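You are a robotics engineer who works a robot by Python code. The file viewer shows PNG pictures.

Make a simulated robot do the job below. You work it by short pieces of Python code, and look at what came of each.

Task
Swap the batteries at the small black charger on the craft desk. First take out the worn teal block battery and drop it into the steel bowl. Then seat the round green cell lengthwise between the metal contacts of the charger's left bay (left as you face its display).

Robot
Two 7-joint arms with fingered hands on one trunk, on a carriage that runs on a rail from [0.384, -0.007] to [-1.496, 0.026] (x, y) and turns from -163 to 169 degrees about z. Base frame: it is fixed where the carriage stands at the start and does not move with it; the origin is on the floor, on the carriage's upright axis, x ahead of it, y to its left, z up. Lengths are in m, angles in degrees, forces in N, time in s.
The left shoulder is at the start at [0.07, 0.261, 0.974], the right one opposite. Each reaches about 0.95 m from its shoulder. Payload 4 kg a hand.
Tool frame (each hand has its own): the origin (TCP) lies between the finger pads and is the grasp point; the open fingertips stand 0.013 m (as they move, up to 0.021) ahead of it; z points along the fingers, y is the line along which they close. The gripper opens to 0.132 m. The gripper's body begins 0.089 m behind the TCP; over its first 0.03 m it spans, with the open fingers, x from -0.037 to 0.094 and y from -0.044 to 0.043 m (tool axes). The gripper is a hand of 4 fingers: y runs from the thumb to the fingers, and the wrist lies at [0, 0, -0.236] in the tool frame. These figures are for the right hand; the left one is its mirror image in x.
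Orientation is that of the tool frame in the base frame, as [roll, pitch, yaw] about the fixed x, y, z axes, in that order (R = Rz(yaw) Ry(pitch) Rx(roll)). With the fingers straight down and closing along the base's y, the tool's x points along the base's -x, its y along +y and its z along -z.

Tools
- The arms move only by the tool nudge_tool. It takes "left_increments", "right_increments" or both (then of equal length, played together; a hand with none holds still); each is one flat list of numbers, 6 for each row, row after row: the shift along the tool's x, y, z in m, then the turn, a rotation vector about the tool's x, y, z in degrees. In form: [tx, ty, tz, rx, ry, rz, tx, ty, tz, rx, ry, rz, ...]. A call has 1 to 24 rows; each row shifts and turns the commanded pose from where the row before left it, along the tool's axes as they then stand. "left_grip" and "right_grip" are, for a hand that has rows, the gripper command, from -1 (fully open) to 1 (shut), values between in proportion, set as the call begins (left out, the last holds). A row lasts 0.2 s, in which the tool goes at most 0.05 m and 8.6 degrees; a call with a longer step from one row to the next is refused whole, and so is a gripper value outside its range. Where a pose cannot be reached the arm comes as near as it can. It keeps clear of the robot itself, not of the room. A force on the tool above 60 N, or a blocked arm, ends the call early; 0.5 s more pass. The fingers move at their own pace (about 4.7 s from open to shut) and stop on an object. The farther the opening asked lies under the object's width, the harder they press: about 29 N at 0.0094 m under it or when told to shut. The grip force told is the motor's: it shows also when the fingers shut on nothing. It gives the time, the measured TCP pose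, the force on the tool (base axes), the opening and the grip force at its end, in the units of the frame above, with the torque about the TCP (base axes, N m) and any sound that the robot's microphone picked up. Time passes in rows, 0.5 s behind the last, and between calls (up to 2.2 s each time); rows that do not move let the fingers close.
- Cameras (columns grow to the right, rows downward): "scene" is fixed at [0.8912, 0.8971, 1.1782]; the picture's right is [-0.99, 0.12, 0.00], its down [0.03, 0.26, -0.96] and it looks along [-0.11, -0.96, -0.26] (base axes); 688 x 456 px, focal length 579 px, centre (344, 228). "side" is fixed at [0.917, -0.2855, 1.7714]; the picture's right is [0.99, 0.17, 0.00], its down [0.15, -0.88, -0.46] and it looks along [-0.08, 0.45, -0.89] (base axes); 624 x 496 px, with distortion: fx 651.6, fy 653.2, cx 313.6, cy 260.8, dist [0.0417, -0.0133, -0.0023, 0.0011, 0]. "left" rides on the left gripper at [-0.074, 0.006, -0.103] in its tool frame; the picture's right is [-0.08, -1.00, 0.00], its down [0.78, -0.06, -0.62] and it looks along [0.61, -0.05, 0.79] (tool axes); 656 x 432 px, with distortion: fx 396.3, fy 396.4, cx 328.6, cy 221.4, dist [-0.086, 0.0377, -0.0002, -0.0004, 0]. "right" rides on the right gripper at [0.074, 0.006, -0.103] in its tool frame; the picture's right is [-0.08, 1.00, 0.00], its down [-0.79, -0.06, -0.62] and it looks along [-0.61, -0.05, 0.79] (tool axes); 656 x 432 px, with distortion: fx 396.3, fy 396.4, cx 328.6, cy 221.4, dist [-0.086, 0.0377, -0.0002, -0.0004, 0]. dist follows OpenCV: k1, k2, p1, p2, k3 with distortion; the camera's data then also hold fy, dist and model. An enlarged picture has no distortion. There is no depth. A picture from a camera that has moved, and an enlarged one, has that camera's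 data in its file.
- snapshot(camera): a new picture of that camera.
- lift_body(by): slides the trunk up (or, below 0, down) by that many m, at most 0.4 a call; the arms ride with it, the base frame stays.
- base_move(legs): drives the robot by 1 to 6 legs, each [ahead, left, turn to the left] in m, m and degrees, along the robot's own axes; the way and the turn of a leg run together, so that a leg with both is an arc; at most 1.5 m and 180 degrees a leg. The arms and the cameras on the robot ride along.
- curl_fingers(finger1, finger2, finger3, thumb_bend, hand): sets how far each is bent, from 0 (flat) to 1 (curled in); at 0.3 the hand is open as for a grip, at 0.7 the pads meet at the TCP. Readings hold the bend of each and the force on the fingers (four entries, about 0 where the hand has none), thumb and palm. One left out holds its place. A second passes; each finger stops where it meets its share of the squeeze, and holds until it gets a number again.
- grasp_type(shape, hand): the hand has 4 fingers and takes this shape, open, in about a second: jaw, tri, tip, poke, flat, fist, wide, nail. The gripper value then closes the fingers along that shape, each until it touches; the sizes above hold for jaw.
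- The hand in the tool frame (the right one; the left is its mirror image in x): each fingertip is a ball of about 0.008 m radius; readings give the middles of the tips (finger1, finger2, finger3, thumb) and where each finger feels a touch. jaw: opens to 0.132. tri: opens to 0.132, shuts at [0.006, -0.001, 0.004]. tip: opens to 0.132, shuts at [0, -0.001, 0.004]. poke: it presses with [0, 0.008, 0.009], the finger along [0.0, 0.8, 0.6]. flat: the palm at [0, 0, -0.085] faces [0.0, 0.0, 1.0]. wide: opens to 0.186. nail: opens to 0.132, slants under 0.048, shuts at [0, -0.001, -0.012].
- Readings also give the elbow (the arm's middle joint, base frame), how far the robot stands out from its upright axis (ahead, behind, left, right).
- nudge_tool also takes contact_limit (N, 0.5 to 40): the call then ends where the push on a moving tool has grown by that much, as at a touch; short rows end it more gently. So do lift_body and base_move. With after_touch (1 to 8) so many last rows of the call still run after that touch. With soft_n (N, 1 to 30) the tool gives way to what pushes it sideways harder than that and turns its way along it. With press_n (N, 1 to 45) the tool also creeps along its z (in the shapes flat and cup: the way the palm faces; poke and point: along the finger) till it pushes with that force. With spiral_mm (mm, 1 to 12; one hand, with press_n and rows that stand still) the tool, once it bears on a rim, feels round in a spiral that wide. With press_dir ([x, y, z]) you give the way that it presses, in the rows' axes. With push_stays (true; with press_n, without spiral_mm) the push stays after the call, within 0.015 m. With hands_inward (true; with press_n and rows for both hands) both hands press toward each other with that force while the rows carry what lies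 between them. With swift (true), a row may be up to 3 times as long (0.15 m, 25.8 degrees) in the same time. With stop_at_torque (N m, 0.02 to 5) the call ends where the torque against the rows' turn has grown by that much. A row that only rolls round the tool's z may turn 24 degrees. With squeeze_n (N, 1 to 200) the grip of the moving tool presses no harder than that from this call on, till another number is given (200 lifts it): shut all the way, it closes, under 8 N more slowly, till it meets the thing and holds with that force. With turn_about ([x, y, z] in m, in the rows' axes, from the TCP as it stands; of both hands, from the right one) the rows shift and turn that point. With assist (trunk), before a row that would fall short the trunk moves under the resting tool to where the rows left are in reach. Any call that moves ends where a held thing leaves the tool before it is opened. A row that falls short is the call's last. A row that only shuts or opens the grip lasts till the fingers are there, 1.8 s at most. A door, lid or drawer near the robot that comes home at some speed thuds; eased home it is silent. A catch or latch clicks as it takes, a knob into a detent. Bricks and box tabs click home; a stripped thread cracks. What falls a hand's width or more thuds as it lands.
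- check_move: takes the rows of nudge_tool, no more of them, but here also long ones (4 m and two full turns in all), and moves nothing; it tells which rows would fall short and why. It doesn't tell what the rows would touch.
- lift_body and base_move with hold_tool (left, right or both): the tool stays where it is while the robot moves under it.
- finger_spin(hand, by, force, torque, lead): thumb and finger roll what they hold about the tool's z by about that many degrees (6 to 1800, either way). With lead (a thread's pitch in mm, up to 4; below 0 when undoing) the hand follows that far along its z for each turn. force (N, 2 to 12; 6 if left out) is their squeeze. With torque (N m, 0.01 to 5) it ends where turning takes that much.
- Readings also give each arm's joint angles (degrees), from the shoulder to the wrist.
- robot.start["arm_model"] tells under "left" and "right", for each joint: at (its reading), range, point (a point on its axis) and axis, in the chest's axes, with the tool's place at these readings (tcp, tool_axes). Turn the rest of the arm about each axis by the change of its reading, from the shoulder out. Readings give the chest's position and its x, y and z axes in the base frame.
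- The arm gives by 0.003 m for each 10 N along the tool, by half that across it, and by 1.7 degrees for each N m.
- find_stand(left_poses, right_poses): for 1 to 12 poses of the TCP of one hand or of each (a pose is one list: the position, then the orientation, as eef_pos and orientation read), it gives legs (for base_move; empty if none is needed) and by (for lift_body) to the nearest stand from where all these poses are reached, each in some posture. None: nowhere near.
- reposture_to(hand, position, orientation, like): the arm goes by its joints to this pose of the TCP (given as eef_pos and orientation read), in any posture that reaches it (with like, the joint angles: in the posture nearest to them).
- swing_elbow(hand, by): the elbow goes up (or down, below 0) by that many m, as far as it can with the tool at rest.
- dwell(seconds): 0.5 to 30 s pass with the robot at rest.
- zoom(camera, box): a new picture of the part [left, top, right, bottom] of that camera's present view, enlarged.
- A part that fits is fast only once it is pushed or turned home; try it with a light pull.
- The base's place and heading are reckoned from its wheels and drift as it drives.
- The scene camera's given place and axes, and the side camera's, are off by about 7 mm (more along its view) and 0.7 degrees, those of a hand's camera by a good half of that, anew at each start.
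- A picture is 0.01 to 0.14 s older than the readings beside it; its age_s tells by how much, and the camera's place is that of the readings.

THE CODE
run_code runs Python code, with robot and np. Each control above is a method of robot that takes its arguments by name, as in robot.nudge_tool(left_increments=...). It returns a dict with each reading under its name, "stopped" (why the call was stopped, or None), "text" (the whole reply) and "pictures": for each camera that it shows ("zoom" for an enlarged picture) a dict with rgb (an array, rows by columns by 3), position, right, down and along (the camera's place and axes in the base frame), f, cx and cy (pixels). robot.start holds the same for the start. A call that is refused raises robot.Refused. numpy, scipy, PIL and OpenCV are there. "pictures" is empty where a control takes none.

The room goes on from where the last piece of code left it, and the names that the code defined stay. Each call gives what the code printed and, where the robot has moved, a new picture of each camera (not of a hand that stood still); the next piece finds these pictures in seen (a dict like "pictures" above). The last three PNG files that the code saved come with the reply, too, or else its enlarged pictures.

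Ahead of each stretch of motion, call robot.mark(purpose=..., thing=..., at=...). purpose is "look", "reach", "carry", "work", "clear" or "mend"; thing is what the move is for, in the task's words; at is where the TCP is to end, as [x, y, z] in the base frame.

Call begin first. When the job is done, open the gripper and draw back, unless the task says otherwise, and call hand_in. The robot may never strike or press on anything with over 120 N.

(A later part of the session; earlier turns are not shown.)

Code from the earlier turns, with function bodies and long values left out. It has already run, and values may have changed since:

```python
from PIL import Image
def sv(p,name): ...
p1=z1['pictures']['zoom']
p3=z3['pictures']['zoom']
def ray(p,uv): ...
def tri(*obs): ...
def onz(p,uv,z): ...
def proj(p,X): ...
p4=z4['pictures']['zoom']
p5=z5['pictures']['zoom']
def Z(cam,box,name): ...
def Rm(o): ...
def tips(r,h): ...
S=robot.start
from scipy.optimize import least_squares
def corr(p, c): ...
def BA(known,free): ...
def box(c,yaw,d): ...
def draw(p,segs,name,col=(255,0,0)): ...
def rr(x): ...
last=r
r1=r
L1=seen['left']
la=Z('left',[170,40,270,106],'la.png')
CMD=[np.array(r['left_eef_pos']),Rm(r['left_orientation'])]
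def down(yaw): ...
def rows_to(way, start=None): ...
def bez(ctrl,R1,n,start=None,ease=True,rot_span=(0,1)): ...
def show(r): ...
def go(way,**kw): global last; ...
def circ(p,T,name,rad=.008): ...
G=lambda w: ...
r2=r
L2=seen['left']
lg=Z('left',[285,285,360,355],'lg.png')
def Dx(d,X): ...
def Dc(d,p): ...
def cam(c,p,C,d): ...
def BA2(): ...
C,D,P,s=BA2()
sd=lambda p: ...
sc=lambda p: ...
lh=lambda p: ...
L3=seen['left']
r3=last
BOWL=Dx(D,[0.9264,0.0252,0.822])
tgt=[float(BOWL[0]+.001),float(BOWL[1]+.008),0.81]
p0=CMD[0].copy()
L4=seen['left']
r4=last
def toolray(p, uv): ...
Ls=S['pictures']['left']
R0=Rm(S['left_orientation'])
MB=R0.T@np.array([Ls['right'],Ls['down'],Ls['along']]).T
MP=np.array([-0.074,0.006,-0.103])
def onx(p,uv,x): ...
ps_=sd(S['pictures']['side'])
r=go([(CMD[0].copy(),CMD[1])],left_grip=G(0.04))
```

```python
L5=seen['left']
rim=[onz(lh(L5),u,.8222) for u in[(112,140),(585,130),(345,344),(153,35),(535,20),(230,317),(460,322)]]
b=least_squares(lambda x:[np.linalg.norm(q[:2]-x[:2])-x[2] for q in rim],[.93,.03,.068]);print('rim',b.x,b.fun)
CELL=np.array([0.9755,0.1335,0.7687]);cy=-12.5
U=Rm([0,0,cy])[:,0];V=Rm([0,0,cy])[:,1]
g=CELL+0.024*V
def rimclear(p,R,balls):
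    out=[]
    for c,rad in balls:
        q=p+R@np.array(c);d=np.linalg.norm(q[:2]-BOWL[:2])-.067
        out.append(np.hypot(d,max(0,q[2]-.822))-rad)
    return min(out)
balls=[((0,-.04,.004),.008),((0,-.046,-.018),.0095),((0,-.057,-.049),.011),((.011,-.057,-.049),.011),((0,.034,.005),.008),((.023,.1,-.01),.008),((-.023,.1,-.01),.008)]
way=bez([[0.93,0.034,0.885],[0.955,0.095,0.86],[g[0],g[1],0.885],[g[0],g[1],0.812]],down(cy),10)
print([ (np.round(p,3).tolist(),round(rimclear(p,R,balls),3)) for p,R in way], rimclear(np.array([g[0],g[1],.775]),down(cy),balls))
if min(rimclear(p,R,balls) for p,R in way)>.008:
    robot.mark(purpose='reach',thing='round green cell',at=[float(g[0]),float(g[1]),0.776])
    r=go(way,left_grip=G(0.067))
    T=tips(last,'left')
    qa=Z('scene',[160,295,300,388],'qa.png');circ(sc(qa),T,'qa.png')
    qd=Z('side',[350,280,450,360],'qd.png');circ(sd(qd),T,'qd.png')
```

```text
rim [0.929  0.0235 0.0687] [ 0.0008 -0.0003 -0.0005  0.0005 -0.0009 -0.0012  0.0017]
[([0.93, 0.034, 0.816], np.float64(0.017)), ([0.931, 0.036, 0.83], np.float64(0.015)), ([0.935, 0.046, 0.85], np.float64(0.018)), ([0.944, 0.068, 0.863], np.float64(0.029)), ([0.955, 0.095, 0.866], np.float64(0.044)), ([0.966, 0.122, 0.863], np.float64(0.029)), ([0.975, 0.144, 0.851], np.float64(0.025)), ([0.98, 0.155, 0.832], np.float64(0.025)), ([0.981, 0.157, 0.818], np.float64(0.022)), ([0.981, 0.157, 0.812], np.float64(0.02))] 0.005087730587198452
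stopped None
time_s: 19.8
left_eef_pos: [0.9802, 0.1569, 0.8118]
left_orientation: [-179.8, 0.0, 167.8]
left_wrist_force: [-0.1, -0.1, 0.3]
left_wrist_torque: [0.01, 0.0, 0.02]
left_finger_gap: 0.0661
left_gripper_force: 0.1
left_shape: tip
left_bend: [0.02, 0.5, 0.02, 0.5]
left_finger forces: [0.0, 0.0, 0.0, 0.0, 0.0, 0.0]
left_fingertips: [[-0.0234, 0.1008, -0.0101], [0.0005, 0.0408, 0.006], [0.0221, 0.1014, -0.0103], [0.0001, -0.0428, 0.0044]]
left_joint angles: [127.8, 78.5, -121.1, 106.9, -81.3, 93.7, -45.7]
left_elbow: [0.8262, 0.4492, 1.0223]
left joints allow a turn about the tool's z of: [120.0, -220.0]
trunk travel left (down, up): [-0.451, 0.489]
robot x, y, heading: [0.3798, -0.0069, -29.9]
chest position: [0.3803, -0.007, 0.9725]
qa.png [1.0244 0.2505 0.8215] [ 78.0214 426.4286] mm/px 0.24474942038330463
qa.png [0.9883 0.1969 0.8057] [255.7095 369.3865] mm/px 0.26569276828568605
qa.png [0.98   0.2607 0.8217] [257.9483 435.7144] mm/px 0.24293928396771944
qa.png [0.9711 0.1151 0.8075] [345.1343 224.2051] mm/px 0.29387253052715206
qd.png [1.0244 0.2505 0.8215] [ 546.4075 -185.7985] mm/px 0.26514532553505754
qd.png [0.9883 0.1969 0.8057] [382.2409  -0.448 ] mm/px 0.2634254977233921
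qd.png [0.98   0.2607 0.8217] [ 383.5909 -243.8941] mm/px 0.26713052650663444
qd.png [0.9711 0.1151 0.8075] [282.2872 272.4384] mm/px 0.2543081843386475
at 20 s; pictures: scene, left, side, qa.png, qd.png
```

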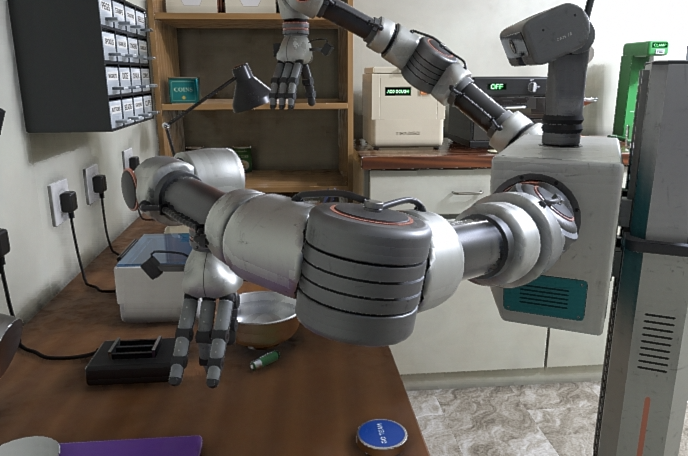

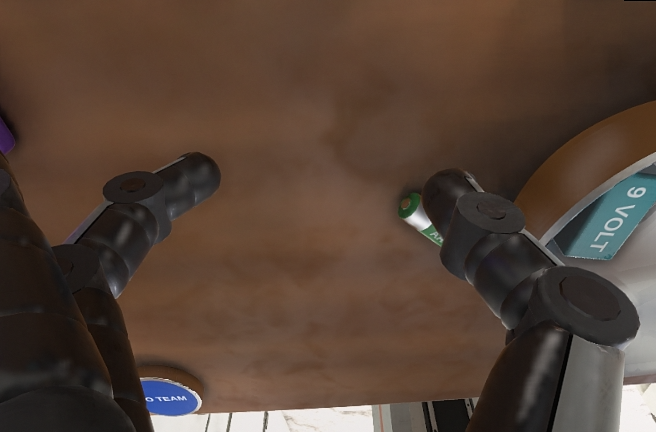

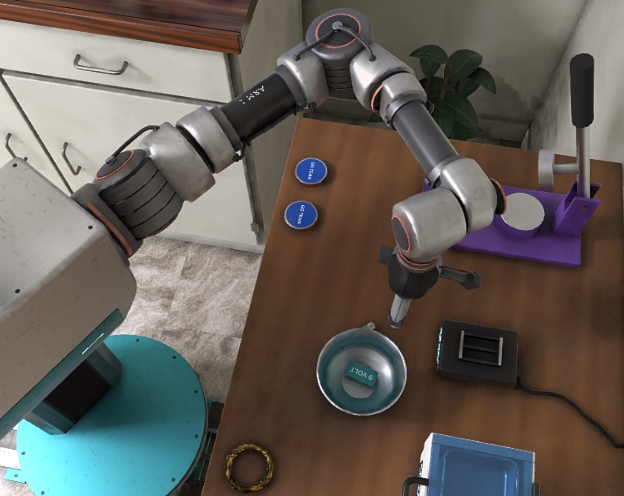

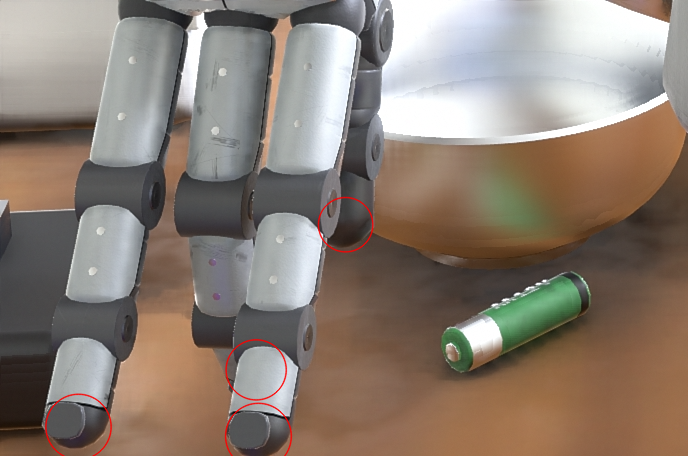

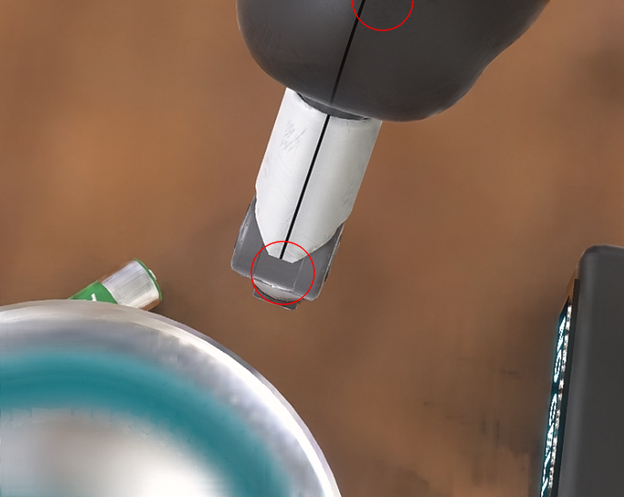

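```python
L6=seen['left'];r6=last
print(r6['text'])
m1=Z('scene',[230,335,300,381],'m1.png')
m2=Z('side',[325,300,405,364],'m2.png')
m3=Z('left',[370,170,490,260],'m3.png')
print(onz(sc(qa),(455,351),.7687),onz(sc(qa),(573,293),.7687))
```

```text
time_s: 19.8
left_eef_pos: [0.9802, 0.1569, 0.8118]
left_orientation: [-179.8, 0.0, 167.8]
left_wrist_force: [-0.1, -0.1, 0.3]
left_wrist_torque: [0.01, 0.0, 0.02]
left_finger_gap: 0.0661
left_gripper_force: 0.1
left_shape: tip
left_bend: [0.02, 0.5, 0.02, 0.5]
left_finger forces: [0.0, 0.0, 0.0, 0.0, 0.0, 0.0]
left_fingertips: [[-0.0234, 0.1008, -0.0101], [0.0005, 0.0408, 0.006], [0.0221, 0.1014, -0.0103], [0.0001, -0.0428, 0.0044]]
left_joint angles: [127.8, 78.5, -121.1, 106.9, -81.3, 93.7, -45.7]
left_elbow: [0.8262, 0.4492, 1.0223]
right_eef_pos: [0.8445, -0.5136, 1.1147]
right_orientation: [-180.0, 0.0, 150.1]
right_wrist_force: [-0.1, 0.4, 0.3]
right_wrist_torque: [-0.01, 0.04, 0.03]
right_finger_gap: 0.1319
right_gripper_force: 0.0
right_shape: jaw
right_bend: [0.3, 0.3, 0.3, 0.3]
right_finger forces: [0.1, 0.1, 0.0, 0.1, 0.0, 0.0]
right_fingertips: [[0.0224, 0.0742, 0.0056], [-0.0001, 0.0737, 0.005], [-0.0226, 0.074, 0.0044], [0.0002, -0.0752, 0.0039]]
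right_joint angles: [127.7, 11.9, -98.7, 45.2, 117.7, -115.2, -53.2]
right_elbow: [0.5439, -0.4571, 1.1943]
left joints allow a turn about the tool's z of: [120.0, -220.0]
trunk travel left (down, up): [-0.451, 0.489]
robot x, y, heading: [0.3798, -0.0069, -29.9]
stands out: [0.706, 1.885, 0.693, 1.113]
chest position: [0.3803, -0.007, 0.9725]
chest axes: [[0.867, -0.4983, -0.0001], [0.4983, 0.867, 0.0], [0.0001, 0.0, 1.0]]
[0.9405 0.1231 0.7687] [0.9059 0.0902 0.7687]
at 20 s; pictures: m1.png, m2.png, m3.png
```

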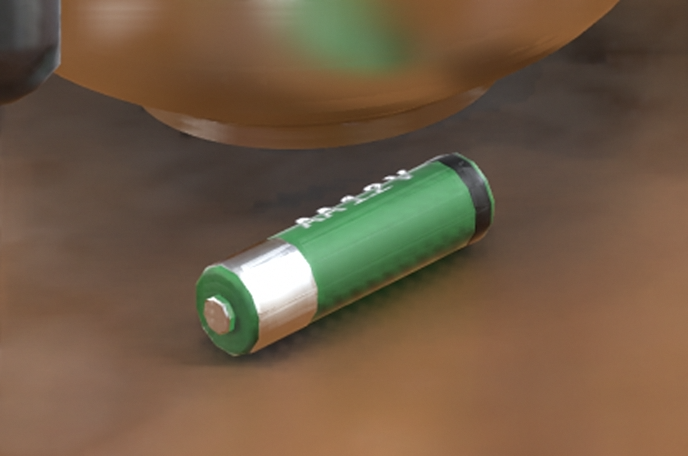

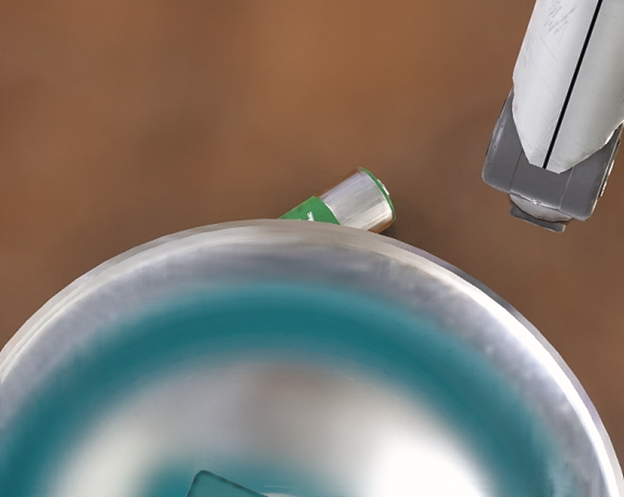

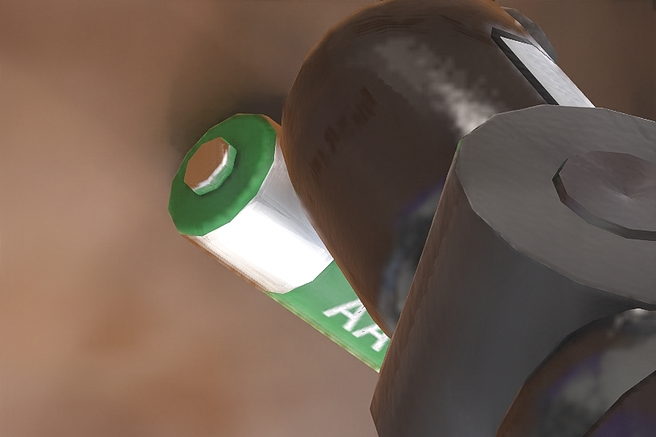

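```python
print('nub tip',tri((sc(m1),(216,314)),(lh(m3),(206,163))), 'face',tri((sc(m1),(227,310)),(lh(m3),(222,174)),(sd(m2),(379,193))))
print('face on z',onz(sc(m1),(227,310),.7687),onz(lh(m3),(222,174),.7687),onz(sd(m2),(379,193),.7687))
print('rear',onz(sc(m1),(466,196),.7687))
def cyl(c,yaw,pitch=0,L=.048,rad=.007):
    R=Rm([0,pitch,yaw]);a=np.linspace(0,2*np.pi,25);sg=[]
    for e in(-1,1):
        q=[np.array(c)+R@[e*L/2,rad*np.cos(t),rad*np.sin(t)] for t in a];sg+=list(zip(q[:-1],q[1:]))
    sg.append((np.array(c)-R[:,0]*L/2,np.array(c)+R[:,0]*L/2));return sg
CELL=np.array([0.9235,0.1060,0.7687]);cy=43.6
def ring(r_,z):
    q=[np.array([BOWL[0]+r_*np.cos(t),BOWL[1]+r_*np.sin(t),z]) for t in np.linspace(0,2*np.pi,61)];return list(zip(q[:-1],q[1:]))
prof=[(.068,.822),(.066,.807),(.062,.792),(.055,.780),(.045,.771),(.033,.762)]
draw(sc(p5),sum([ring(*q) for q in prof],[]),'o1.png')
a=draw(sc(m1),cyl(CELL,cy),'o2.png');b_=draw(lh(m3),cyl(CELL,cy),'o3.png');c_=draw(sd(m2),cyl(CELL,cy)+ring(.068,.822),'o3.png')
Image.fromarray(np.hstack([b_[:430],c_[:430]])).save('o3.png')
```

```text
nub tip (array([0.9406, 0.1242, 0.7699]), [0.0011, 0.0011]) face (array([0.9389, 0.1228, 0.7698]), [0.0012, 0.0011, 0.0003])
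face on z [0.9399 0.1224 0.7687] [0.9369 0.122  0.7687] [0.9388 0.1235 0.7687]
rear [0.9048 0.0903 0.7687]
at 20 s; pictures: o1.png, o2.png, o3.png
```

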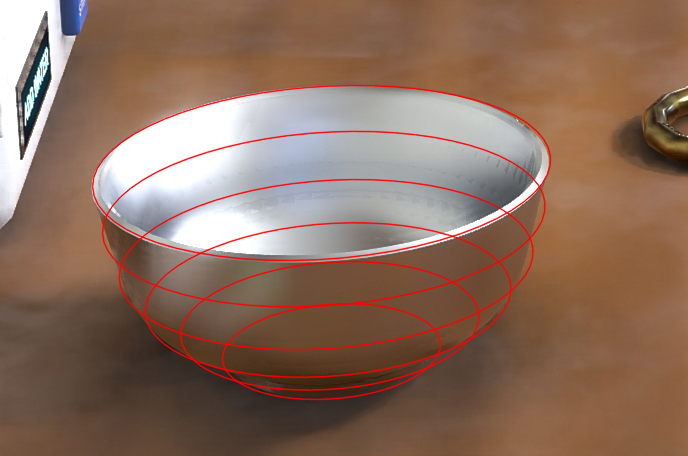

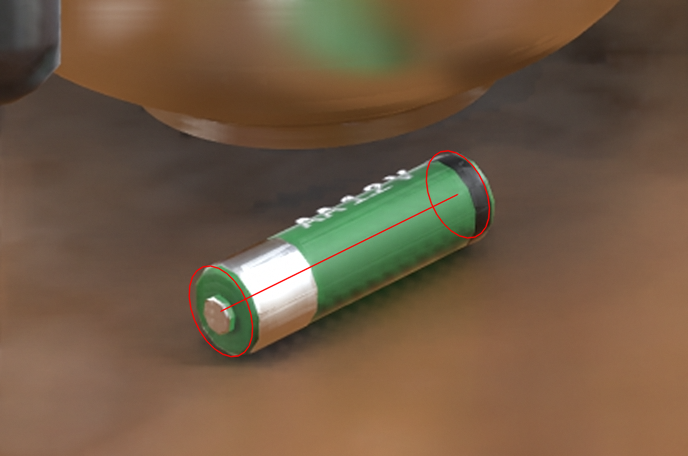

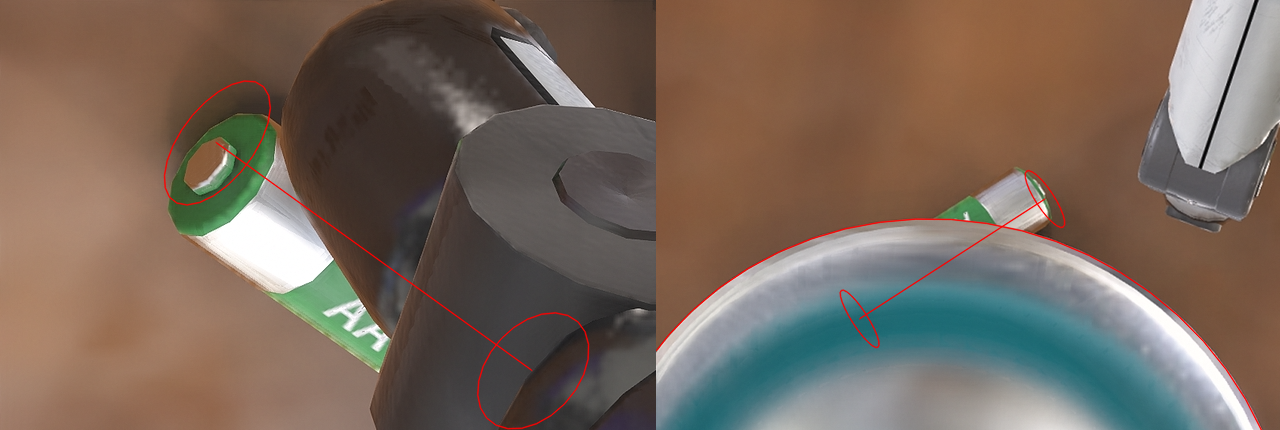

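```python
CELL=np.array([0.9215,0.1062,0.769]);cy=43.0
U=Rm([0,0,cy])[:,0];V=Rm([0,0,cy])[:,1]
PZ=np.linspace(.762,.822,61);PR=np.interp(PZ,[q[1] for q in prof][::-1],[q[0] for q in prof][::-1])
def handpts(gap):
    k=(gap-.0215)/.029
    ch=[[((-.0188-.0165*k,.0035),.008),((-.0285-.0135*k,-.018),.0095),((-.050-.0067*k,-.043-.006*k),.011),((-.035,-.09),.012)],
        [((.0191+.014*k,.0053),.008),((.034+.012*k,-.016),.009),((.046+.006*k,-.045),.0105),((.03,-.09),.011)]]
    out=[];a=np.linspace(0,2*np.pi,16,endpoint=False)
    sph=np.array([[np.sin(e),np.cos(e)*np.cos(t),np.cos(e)*np.sin(t)] for e in np.linspace(-1.5,1.5,9) for t in a])
    for c in ch:
        for (p,r_),(q,s_) in zip(c[:-1],c[1:]):
            for t in np.linspace(0,1,7): out.append(np.r_[0,np.array(p)*(1-t)+np.array(q)*t]+sph*(r_*(1-t)+s_*t))
        for p,r_ in c[1:3]:
            for x in(-r_,r_): out.append(np.array([[x,p[0]+r_*np.cos(t),p[1]+r_*np.sin(t)] for t in a]))
    out.append(np.array([[x,y,z] for x in np.linspace(-.094,.037,8) for y in(-.044,0,.044) for z in(-.089,-.119)]))
    return np.vstack(out)
def clear(p,R,gap):
    q=p+handpts(gap)@R.T;rr_=np.linalg.norm(q[:,:2]-BOWL[:2],axis=1)
    d=np.hypot(rr_[:,None]-PR,q[:,2:3]-PZ).min(1)
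    ins=(q[:,2]<.822)&(rr_<np.interp(q[:,2],PZ,PR))
    return float(np.where(ins,-d,d).min())
def lean(yaw,th): return Rm([0,0,yaw])@Rm([0,th,0])@down(0)
PIN=np.array([0,-.0005,.0048])
def tcp_for(c,R): return np.array(c)-R@PIN
print(lean(43,30))
for u0 in(.004,.008,.012):
  for psi in(0,5,10):
    print(u0,psi,[(th,round(1000*min(clear(tcp_for(CELL+u0*U+[0,0,.002],lean(cy+psi,th)),lean(cy+psi,th),g_) for g_ in(.011,.026)),1)) for th in(20,25,30,35)])
ps_=sd(S['pictures']['side']);print('desk rear',onz(ps_,(620,164),.762))
ps2=sc(S['pictures']['scene']);print('desk rear',onz(ps2,(30,322),.762),onz(ps2,(100,255),.762))
print('charger corner',onz(sd(p1),(138,98),.792))
BAY=(P['F+i']+P['R-i'])/2+Rm([0,0,-1.2])@[0,.0105,0];BAY[2]=.799;print(BAY)
```

```text
[[-0.6334 -0.682  -0.3657]
 [-0.5906  0.7314 -0.341 ]
 [ 0.5     0.     -0.866 ]]
0.004 0 [(20, -9.6), (25, -6.2), (30, -3.1), (35, -0.2)]
0.004 5 [(20, -5.0), (25, -1.8), (30, 1.3), (35, 3.0)]
0.004 10 [(20, -0.6), (25, 2.7), (30, 4.3), (35, 5.8)]
0.008 0 [(20, -5.7), (25, -2.4), (30, 0.9), (35, 3.4)]
0.008 5 [(20, -1.1), (25, 2.1), (30, 4.8), (35, 6.3)]
0.008 10 [(20, 3.3), (25, 6.2), (30, 7.7), (35, 9.2)]
0.012 0 [(20, -1.7), (25, 1.5), (30, 4.7), (35, 6.8)]
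0.012 5 [(20, 2.8), (25, 6.0), (30, 8.3), (35, 9.8)]
0.012 10 [(20, 7.2), (25, 9.7), (30, 11.3), (35, 12.8)]
desk rear [1.3469 0.5197 0.762 ]
desk rear [ 1.3355 -0.0999  0.762 ] [ 1.3291 -0.4946  0.762 ]
charger corner [1.0494 0.1421 0.792 ]
[1.1072 0.1104 0.799 ]
at 20 s; pictures: none, as the robot has not moved
```

```python
RG=lean(cy+6,30); PG=tcp_for(CELL+.009*U+[0,0,.002],RG); PRE=PG-RG[:,2]*.028+U*.003
print(PG,PRE)
way=bez([PRE-RG[:,2]*.02,PRE],RG,14)
print([round(1000*clear(p,R,max(.026,.067-.0045*i))) for i,(p,R) in enumerate(way)])
print([round((p+R@[-.023,.1,-.01])[2],3) for p,R in way])
RB=lean(0,30);PB=tcp_for(BAY+[.009,0,.008],RB)
c=robot.check_move(left_increments=rows_to(way+[(PG,RG),(PG+[.03,.03,.05],RG),(PB+[0,0,.04],RB),(PB,RB),(PB+[0,0,.05],RB)]));print(c['text'])
```

```text
[0.9293 0.1145 0.7752] [0.9407 0.1271 0.7994]
[14, 15, 15, 16, 16, 16, 16, 15, 15, 15, 15, 16, 17, 17]
[np.float64(0.822), np.float64(0.82), np.float64(0.818), np.float64(0.816), np.float64(0.814), np.float64(0.811), np.float64(0.809), np.float64(0.807), np.float64(0.804), np.float64(0.802), np.float64(0.8), np.float64(0.798), np.float64(0.797), np.float64(0.797)]
every row is in reach
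left fingertips at the last pose, as now bent (base frame): [[1.143, 0.213, 0.86], [1.115, 0.153, 0.856], [1.103, 0.213, 0.883], [1.116, 0.069, 0.858]]
at 20 s; pictures: scene, side
```

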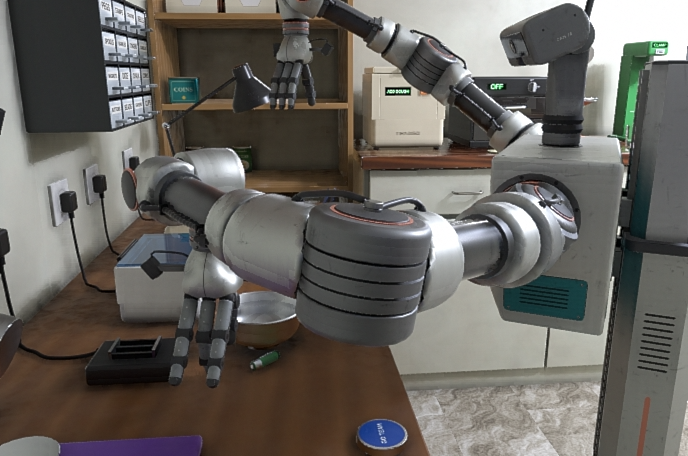

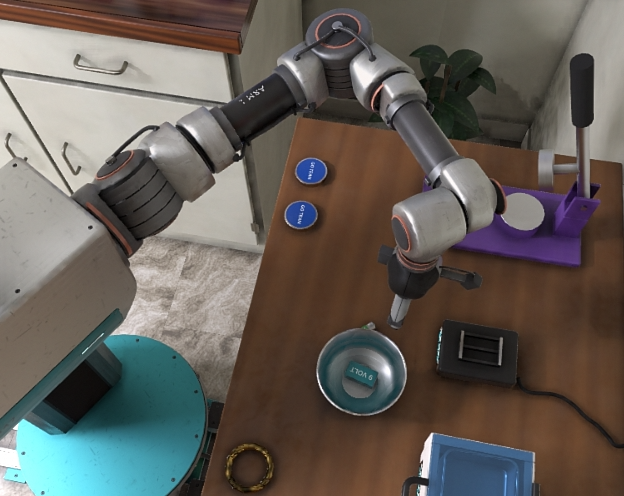

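```python
robot.mark(purpose='reach',thing='round green cell',at=[float(v) for v in PG])
r=go(way,left_grip=G(0.027))
T=tips(last,'left')
qa=Z('scene',[190,290,330,383],'qa.png');circ(sc(qa),T,'qa.png')
qd=Z('side',[330,270,430,350],'qd.png');circ(sd(qd),T,'qd.png')
n1=Z('left',[220,70,450,240],'n1.png');draw(lh(n1),cyl(CELL,cy),'n1.png')
```

```text
stopped None
time_s: 23.2
left_eef_pos: [0.9402, 0.1285, 0.8001]
left_orientation: [180.0, -29.9, -131.0]
left_wrist_force: [0.7, 0.0, 0.6]
left_wrist_torque: [-0.03, 0.01, 0.0]
left_finger_gap: 0.0262
left_gripper_force: 0.1
left_shape: tip
left_bend: [0.02, 0.62, 0.01, 0.62]
left_finger forces: [0.1, 0.0, 0.1, 0.0, 0.0, 0.0]
left_fingertips: [[-0.0231, 0.1019, -0.0114], [0.0002, 0.0211, 0.0049], [0.0231, 0.1012, -0.0121], [-0.0003, -0.0231, 0.0041]]
left_joint angles: [120.5, 84.7, -123.2, 101.9, -58.0, 84.6, 2.8]
left_elbow: [0.8068, 0.4741, 0.988]
left joints allow a turn about the tool's z of: [170.0, -170.0]
trunk travel left (down, up): [-0.451, 0.489]
robot x, y, heading: [0.3798, -0.0069, -29.9]
chest position: [0.3802, -0.007, 0.9732]
qa.png [0.8802 0.2148 0.7985] [519.6263 427.0981] mm/px 0.26433280073044907
qa.png [0.9226 0.1404 0.796 ] [364.2219 315.0395] mm/px 0.28816125992716574
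qa.png [0.8546 0.1843 0.8221] [607.384  287.9169] mm/px 0.2734790810544336
qa.png [0.9565 0.112  0.7964] [250.8592 276.0109] mm/px 0.2964584891866059
qd.png [0.8802 0.2148 0.7985] [108.6482 -47.1115] mm/px 0.269177260384354
qd.png [0.9226 0.1404 0.796 ] [227.2849 232.252 ] mm/px 0.2606363030013244
qd.png [0.8546 0.1843 0.8221] [-1.5044 -0.4612] mm/px 0.26114106225147715
qd.png [0.9565 0.112  0.7964] [343.6257 352.5275] mm/px 0.2567112095432584
at 23 s; pictures: scene, left, side, qa.png, qd.png, n1.png
```

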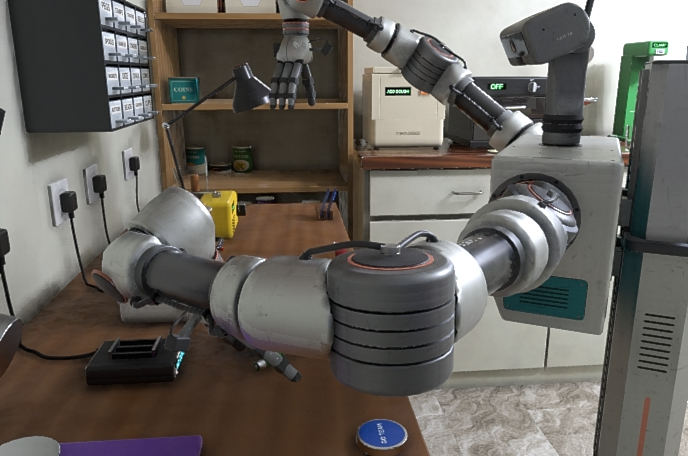

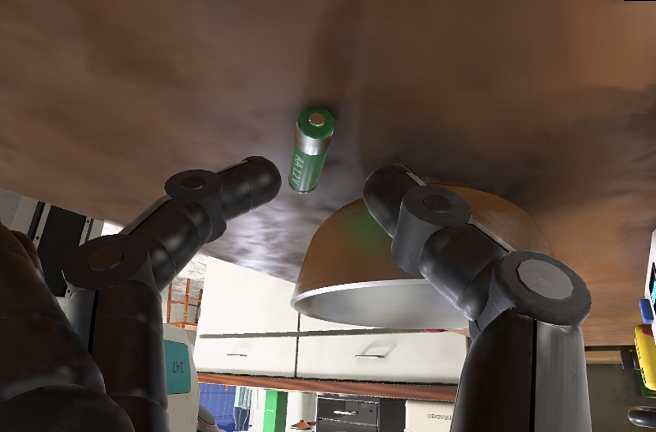

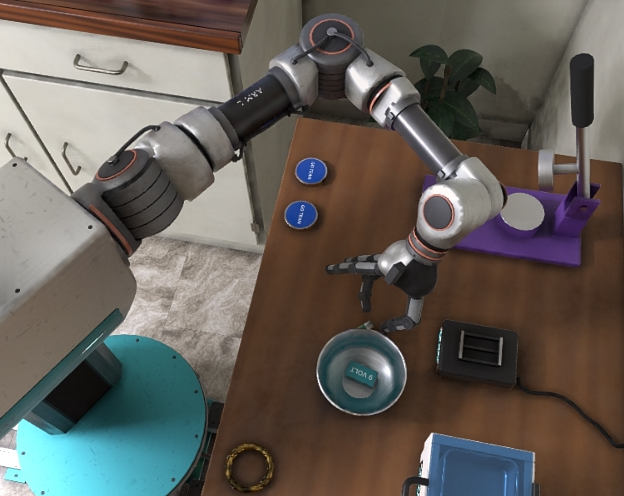

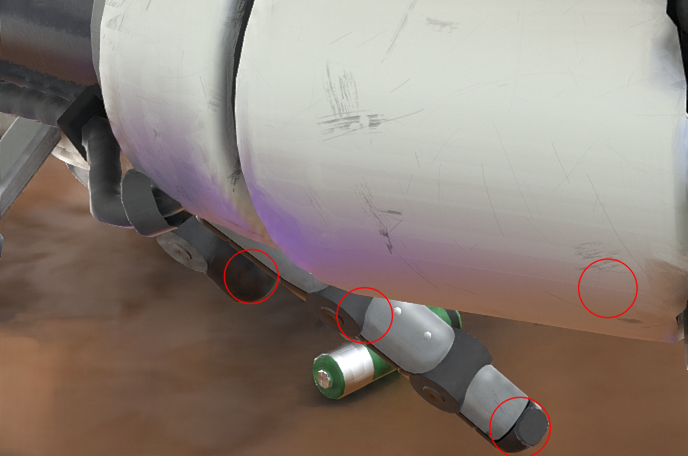

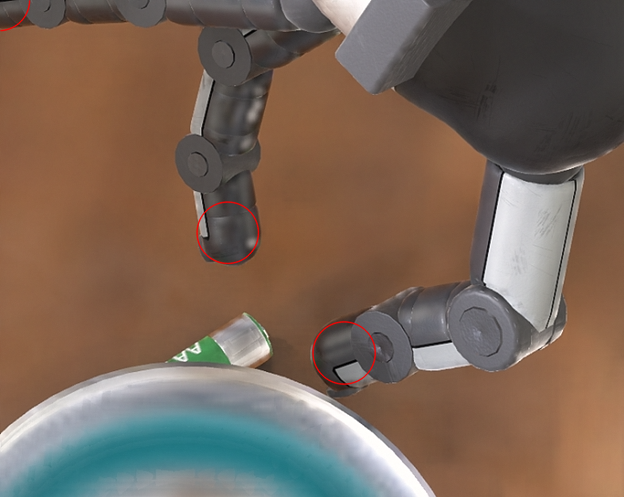

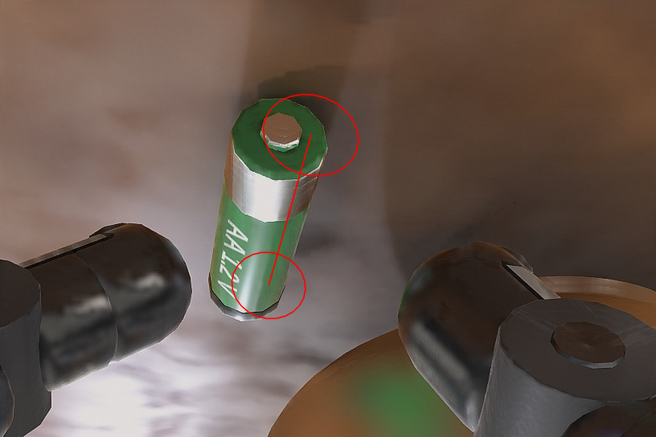

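```python
L7=seen['left'];r7=last;T7=T;qa7=qa;qd7=qd
for L,rr_ in((Ls,S),(L1,r1),(L2,r2),(L3,r3),(L4,r4),(L6,r6),(L7,r7),(n1,r7)):
    R=Rm(rr_['left_orientation']);print(R.T@(np.array(L['position'])-rr_['left_eef_pos']),R.T@L['along'],R.T@L['right'],L['age_s'])
n2=Z('left',[220,70,450,240],'n2.png');circ(lh(n2),T7[[1,3]],'n2.png')
print(onz(lh(n1),(281,131),.769),onz(lh(n1),(279,139),.769),onz(lh(n1),(245,288),.769))
print(tri((lh(n1),(281,131)),(sc(m1),(216,314)),(lh(m3),(206,163))))
print(tri((lh(n1),(279,139)),(sd(m2),(379,193))))
print(onz(sd(qd7),(258,336),.769))
```

```text
[-0.0749  0.0045 -0.1051] [ 0.6151 -0.0472  0.787 ] [-0.0781 -0.997   0.0012] 0.045
[-0.0746  0.0064 -0.1038] [ 0.6132 -0.0494  0.7884] [-0.0797 -0.9968 -0.0005] 0.039
[-0.0747  0.0053 -0.1028] [ 0.6174 -0.0476  0.7852] [-0.0767 -0.9971 -0.    ] 0.044
[-0.0736  0.0047 -0.104 ] [ 0.6129 -0.0494  0.7885] [-0.0776 -0.997  -0.0022] 0.027
[-0.0748  0.0047 -0.1029] [ 0.6138 -0.0479  0.788 ] [-0.0766 -0.9971 -0.0009] 0.048
[-0.0742  0.006  -0.1047] [ 0.6154 -0.0468  0.7868] [-0.0764 -0.9971  0.0004] 0.051
[-0.0736  0.0042 -0.1036] [ 0.6153 -0.0458  0.7869] [-0.0777 -0.9971  0.0026] 0.033
[-0.0736  0.0042 -0.1036] [ 0.6153 -0.0458  0.7869] [-0.0777 -0.9971  0.0026] 0.033
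n2.png [0.9226 0.1404 0.796 ] [120.1566 279.5719] mm/px 0.13140244672827237
n2.png [0.9565 0.112  0.7964] [454.7644 302.2247] mm/px 0.13235349725987716
[0.9359 0.1256 0.769 ] [0.9345 0.1242 0.769 ] [0.8993 0.0912 0.769 ]
(array([0.9395, 0.1256, 0.7703]), [0.0026, 0.0019, 0.0019])
(array([0.9371, 0.1243, 0.7697]), [0.002, 0.002])
[0.9348 0.1239 0.769 ]
at 23 s; pictures: n2.png
```

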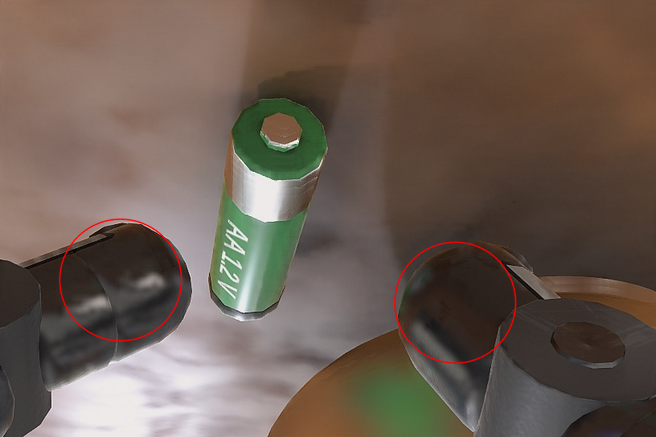

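```python
CELL=np.array([0.9178,0.1082,0.7693])
PG=tcp_for(CELL+.008*U+[0,0,.0015],RG);print(PG,clear(PG,RG,.026))
robot.mark(purpose='reach',thing='round green cell',at=[float(v) for v in PG])
r=go(bez([PG-RG[:,2]*.01,PG],RG,6),contact_limit=4)
T=tips(last,'left')
qa=Z('scene',[220,330,310,390],'qa.png');circ(sc(qa),T,'qa.png')
qd=Z('side',[330,280,430,360],'qd.png');circ(sd(qd),T,'qd.png')
n1=Z('left',[220,100,450,270],'n1.png');draw(lh(n1),cyl(CELL,cy),'n1.png')
```

```text
[0.9248 0.1158 0.775 ] 0.00586571163083591
stopped None
time_s: 25.1
left_eef_pos: [0.9252, 0.1159, 0.7756]
left_orientation: [-180.0, -29.8, -131.2]
left_wrist_force: [-0.3, 0.2, 2.0]
left_wrist_torque: [-0.05, -0.04, 0.0]
left_finger_gap: 0.0261
left_gripper_force: 0.0
left_shape: tip
left_bend: [0.02, 0.62, 0.01, 0.62]
left_finger forces: [0.1, 0.0, 0.1, 0.0, 2.1, 0.1]
left_fingertips: [[-0.0231, 0.1019, -0.0114], [0.0002, 0.0211, 0.0049], [0.0231, 0.1012, -0.0121], [0.0001, -0.023, 0.0031]]
left_touch: [-, -, -, [-0.0059, -0.0255, 0.0145]]
left_joint angles: [117.8, 84.8, -124.0, 105.3, -59.3, 79.9, 3.9]
left_elbow: [0.805, 0.4745, 0.9893]
left joints allow a turn about the tool's z of: [170.0, -170.0]
trunk travel left (down, up): [-0.451, 0.489]
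robot x, y, heading: [0.3798, -0.0069, -29.9]
chest position: [0.3801, -0.007, 0.9732]
qa.png [0.8655 0.2024 0.774 ] [663.8581 443.5575] mm/px 0.17501016931581645
qa.png [0.9076 0.1278 0.7714] [423.091  266.8323] mm/px 0.19042386182708146
qa.png [0.8398 0.172  0.7976] [794.4896 230.8276] mm/px 0.18090545309262546
qa.png [0.9414 0.0995 0.773 ] [249.2165 200.6272] mm/px 0.19570401261499484
qd.png [0.8655 0.2024 0.774 ] [ 45.1663 -36.6399] mm/px 0.2734702892697883
qd.png [0.9076 0.1278 0.7714] [158.7864 240.9477] mm/px 0.2649294298595564
qd.png [0.8398 0.172  0.7976] [-65.5856  11.2868] mm/px 0.2654584536868488
qd.png [0.9414 0.0995 0.773 ] [272.2362 358.6088] mm/px 0.26077815938897947
at 25 s; pictures: scene, left, side, qa.png, qd.png, n1.png
```

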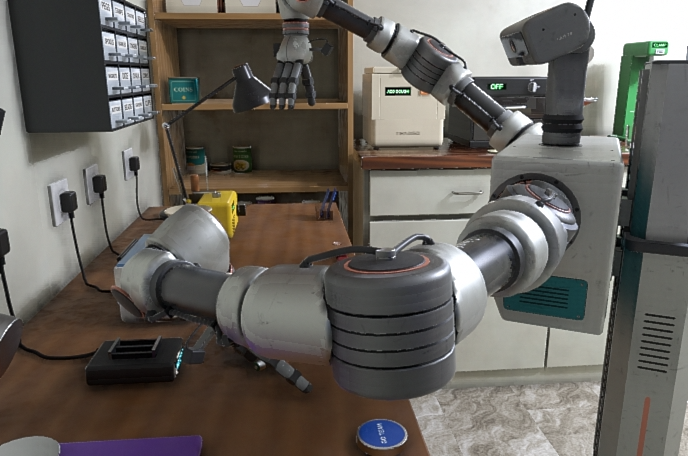

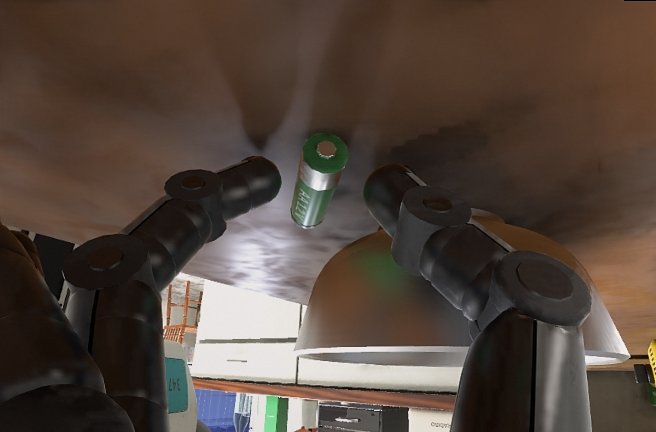

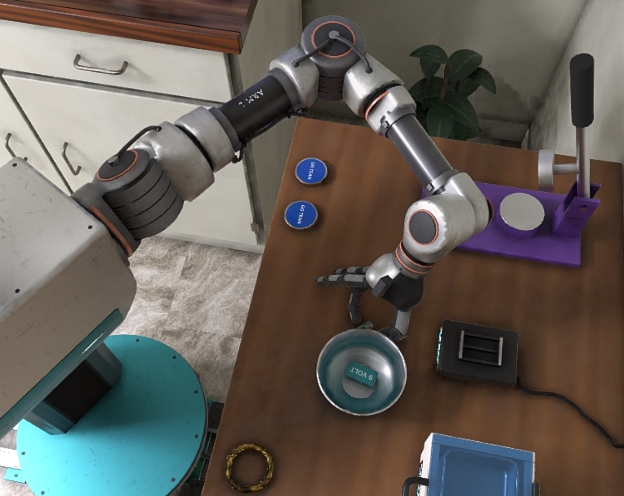

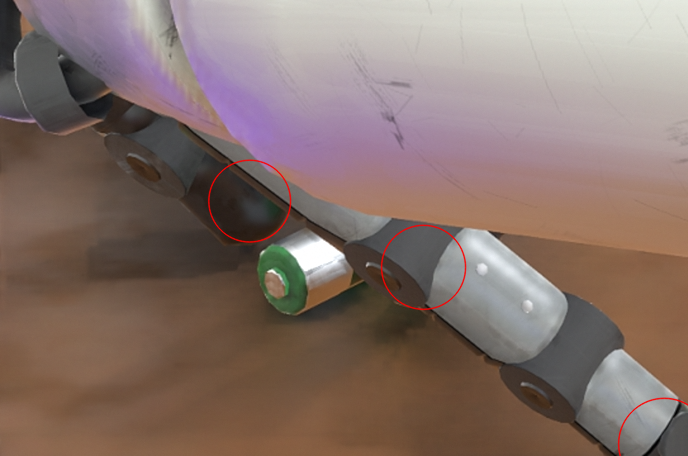

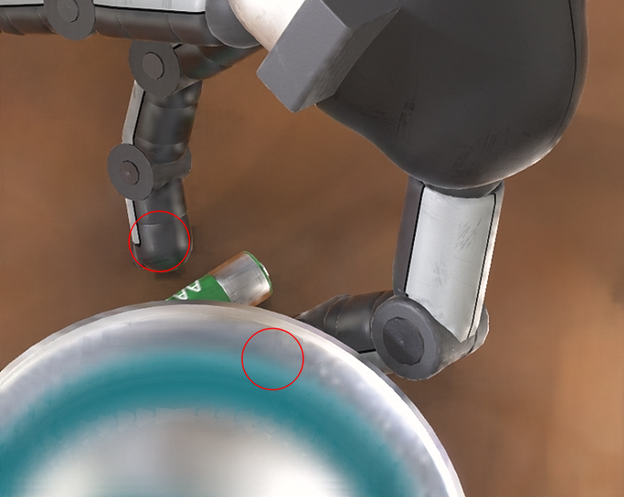

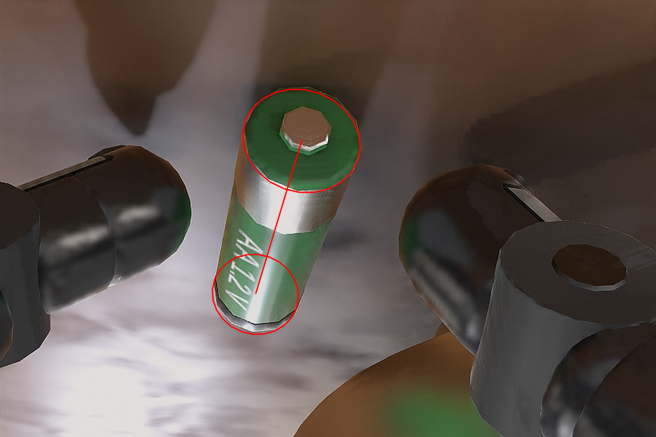

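```python
r=go([(CMD[0]+[0,0,.0003],CMD[1]),(CMD[0]+[0,0,.0003],CMD[1])]+[(CMD[0]+[0,0,.0003],CMD[1])]*4,left_grip=1,squeeze_n=7)
n1=Z('left',[220,100,450,270],'n1.png');draw(lh(n1),cyl(CELL,cy),'n1.png')
qa=Z('scene',[220,330,320,400],'qa.png')
```

```text
stopped None
time_s: 27.8
left_eef_pos: [0.925, 0.1164, 0.7759]
left_orientation: [179.7, -29.7, -131.0]
left_wrist_force: [0.0, -0.5, 1.9]
left_mean force: [-0.13, 0.09, 2.23]
left_wrist_torque: [0.18, 0.08, 0.04]
left_finger_gap: 0.0082
left_gripper_force: 7.4
left_shape: tip
left_bend: [0.13, 0.69, 0.24, 0.66]
left_finger forces: [2.1, 5.6, 0.1, 0.0, 5.9, 0.1]
left_fingertips: [[-0.0234, 0.09, -0.0018], [0.0, 0.0098, 0.0045], [0.023, 0.0799, 0.0031], [-0.0003, -0.0153, 0.0023]]
left_touch: [[-0.0258, 0.0902, 0.0036], [0.0001, 0.0046, 0.0072], -, [-0.002, -0.0078, 0.0066]]
left_joint angles: [117.8, 84.6, -124.0, 105.2, -59.3, 80.2, 4.1]
left_elbow: [0.8045, 0.4734, 0.9876]
left joints allow a turn about the tool's z of: [170.0, -170.0]
trunk travel left (down, up): [-0.451, 0.489]
robot x, y, heading: [0.3798, -0.0069, -29.9]
chest position: [0.3801, -0.0071, 0.9732]
at 28 s; pictures: scene, left, side, n1.png, qa.png
```

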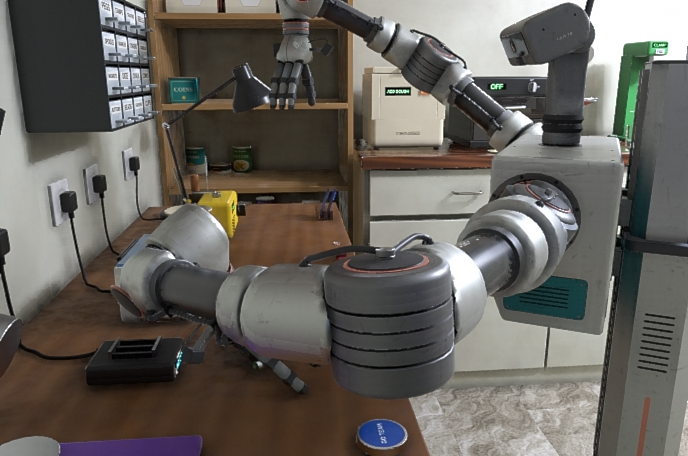

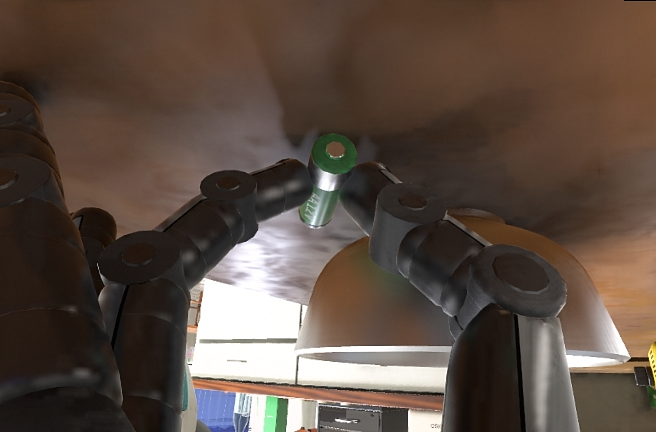

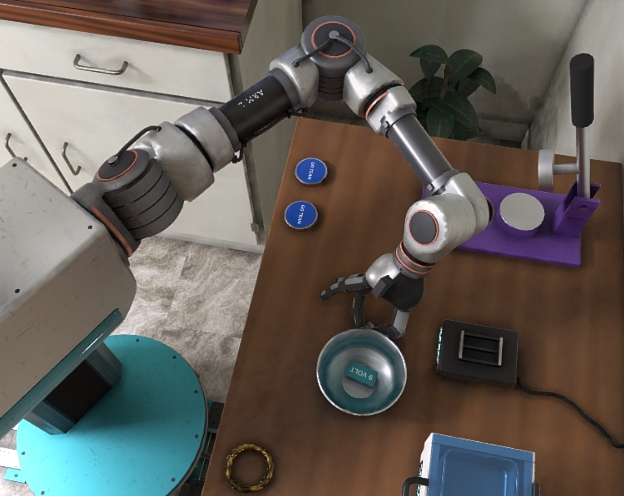

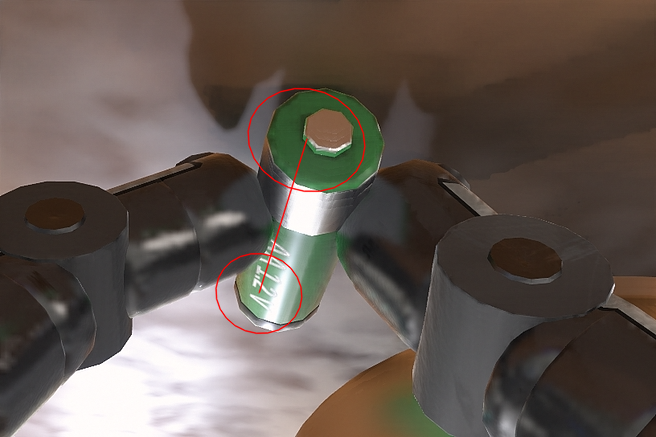

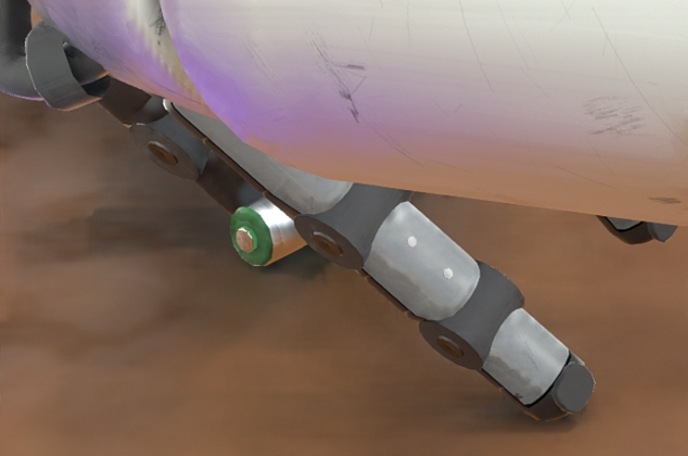

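```python
n_grip=n1
robot.mark(purpose='carry',thing='round green cell',at=[1.117,0.112,0.815])
p0=CMD[0].copy()
r=go(bez([p0+[0,0,.01]+U*.006,p0+U*.032+[0,0,.018]],RG,6))
n1=Z('left',[220,100,450,270],'n1.png')
qa=Z('scene',[190,320,290,390],'qa.png')
qd=Z('side',[340,275,430,347],'qd.png')
```

```text
stopped None
time_s: 29.5
left_eef_pos: [0.9471, 0.1379, 0.7928]
left_orientation: [180.0, -29.9, -130.7]
left_wrist_force: [0.0, -0.7, -1.0]
left_wrist_torque: [0.01, 0.01, 0.01]
left_finger_gap: 0.0071
left_gripper_force: 3.0
left_shape: tip
left_bend: [0.13, 0.68, 0.15, 0.67]
left_finger forces: [0.0, 3.1, 0.0, 0.0, 3.1, 0.1]
left_fingertips: [[-0.0232, 0.0923, -0.0037], [0.0002, 0.0104, 0.006], [0.0233, 0.0899, -0.0029], [-0.0002, -0.0148, 0.0041]]
left_touch: [-, [-0.0003, 0.0055, 0.0069], -, [-0.0021, -0.0079, 0.006]]
left_joint angles: [118.5, 85.4, -121.9, 100.4, -58.5, 85.0, 1.1]
left_elbow: [0.8034, 0.4752, 0.9871]
left joints allow a turn about the tool's z of: [170.0, -170.0]
trunk travel left (down, up): [-0.451, 0.489]
robot x, y, heading: [0.3798, -0.0069, -29.9]
chest position: [0.3803, -0.007, 0.9731]
at 29 s; pictures: scene, left, side, n1.png, qa.png, qd.png
```

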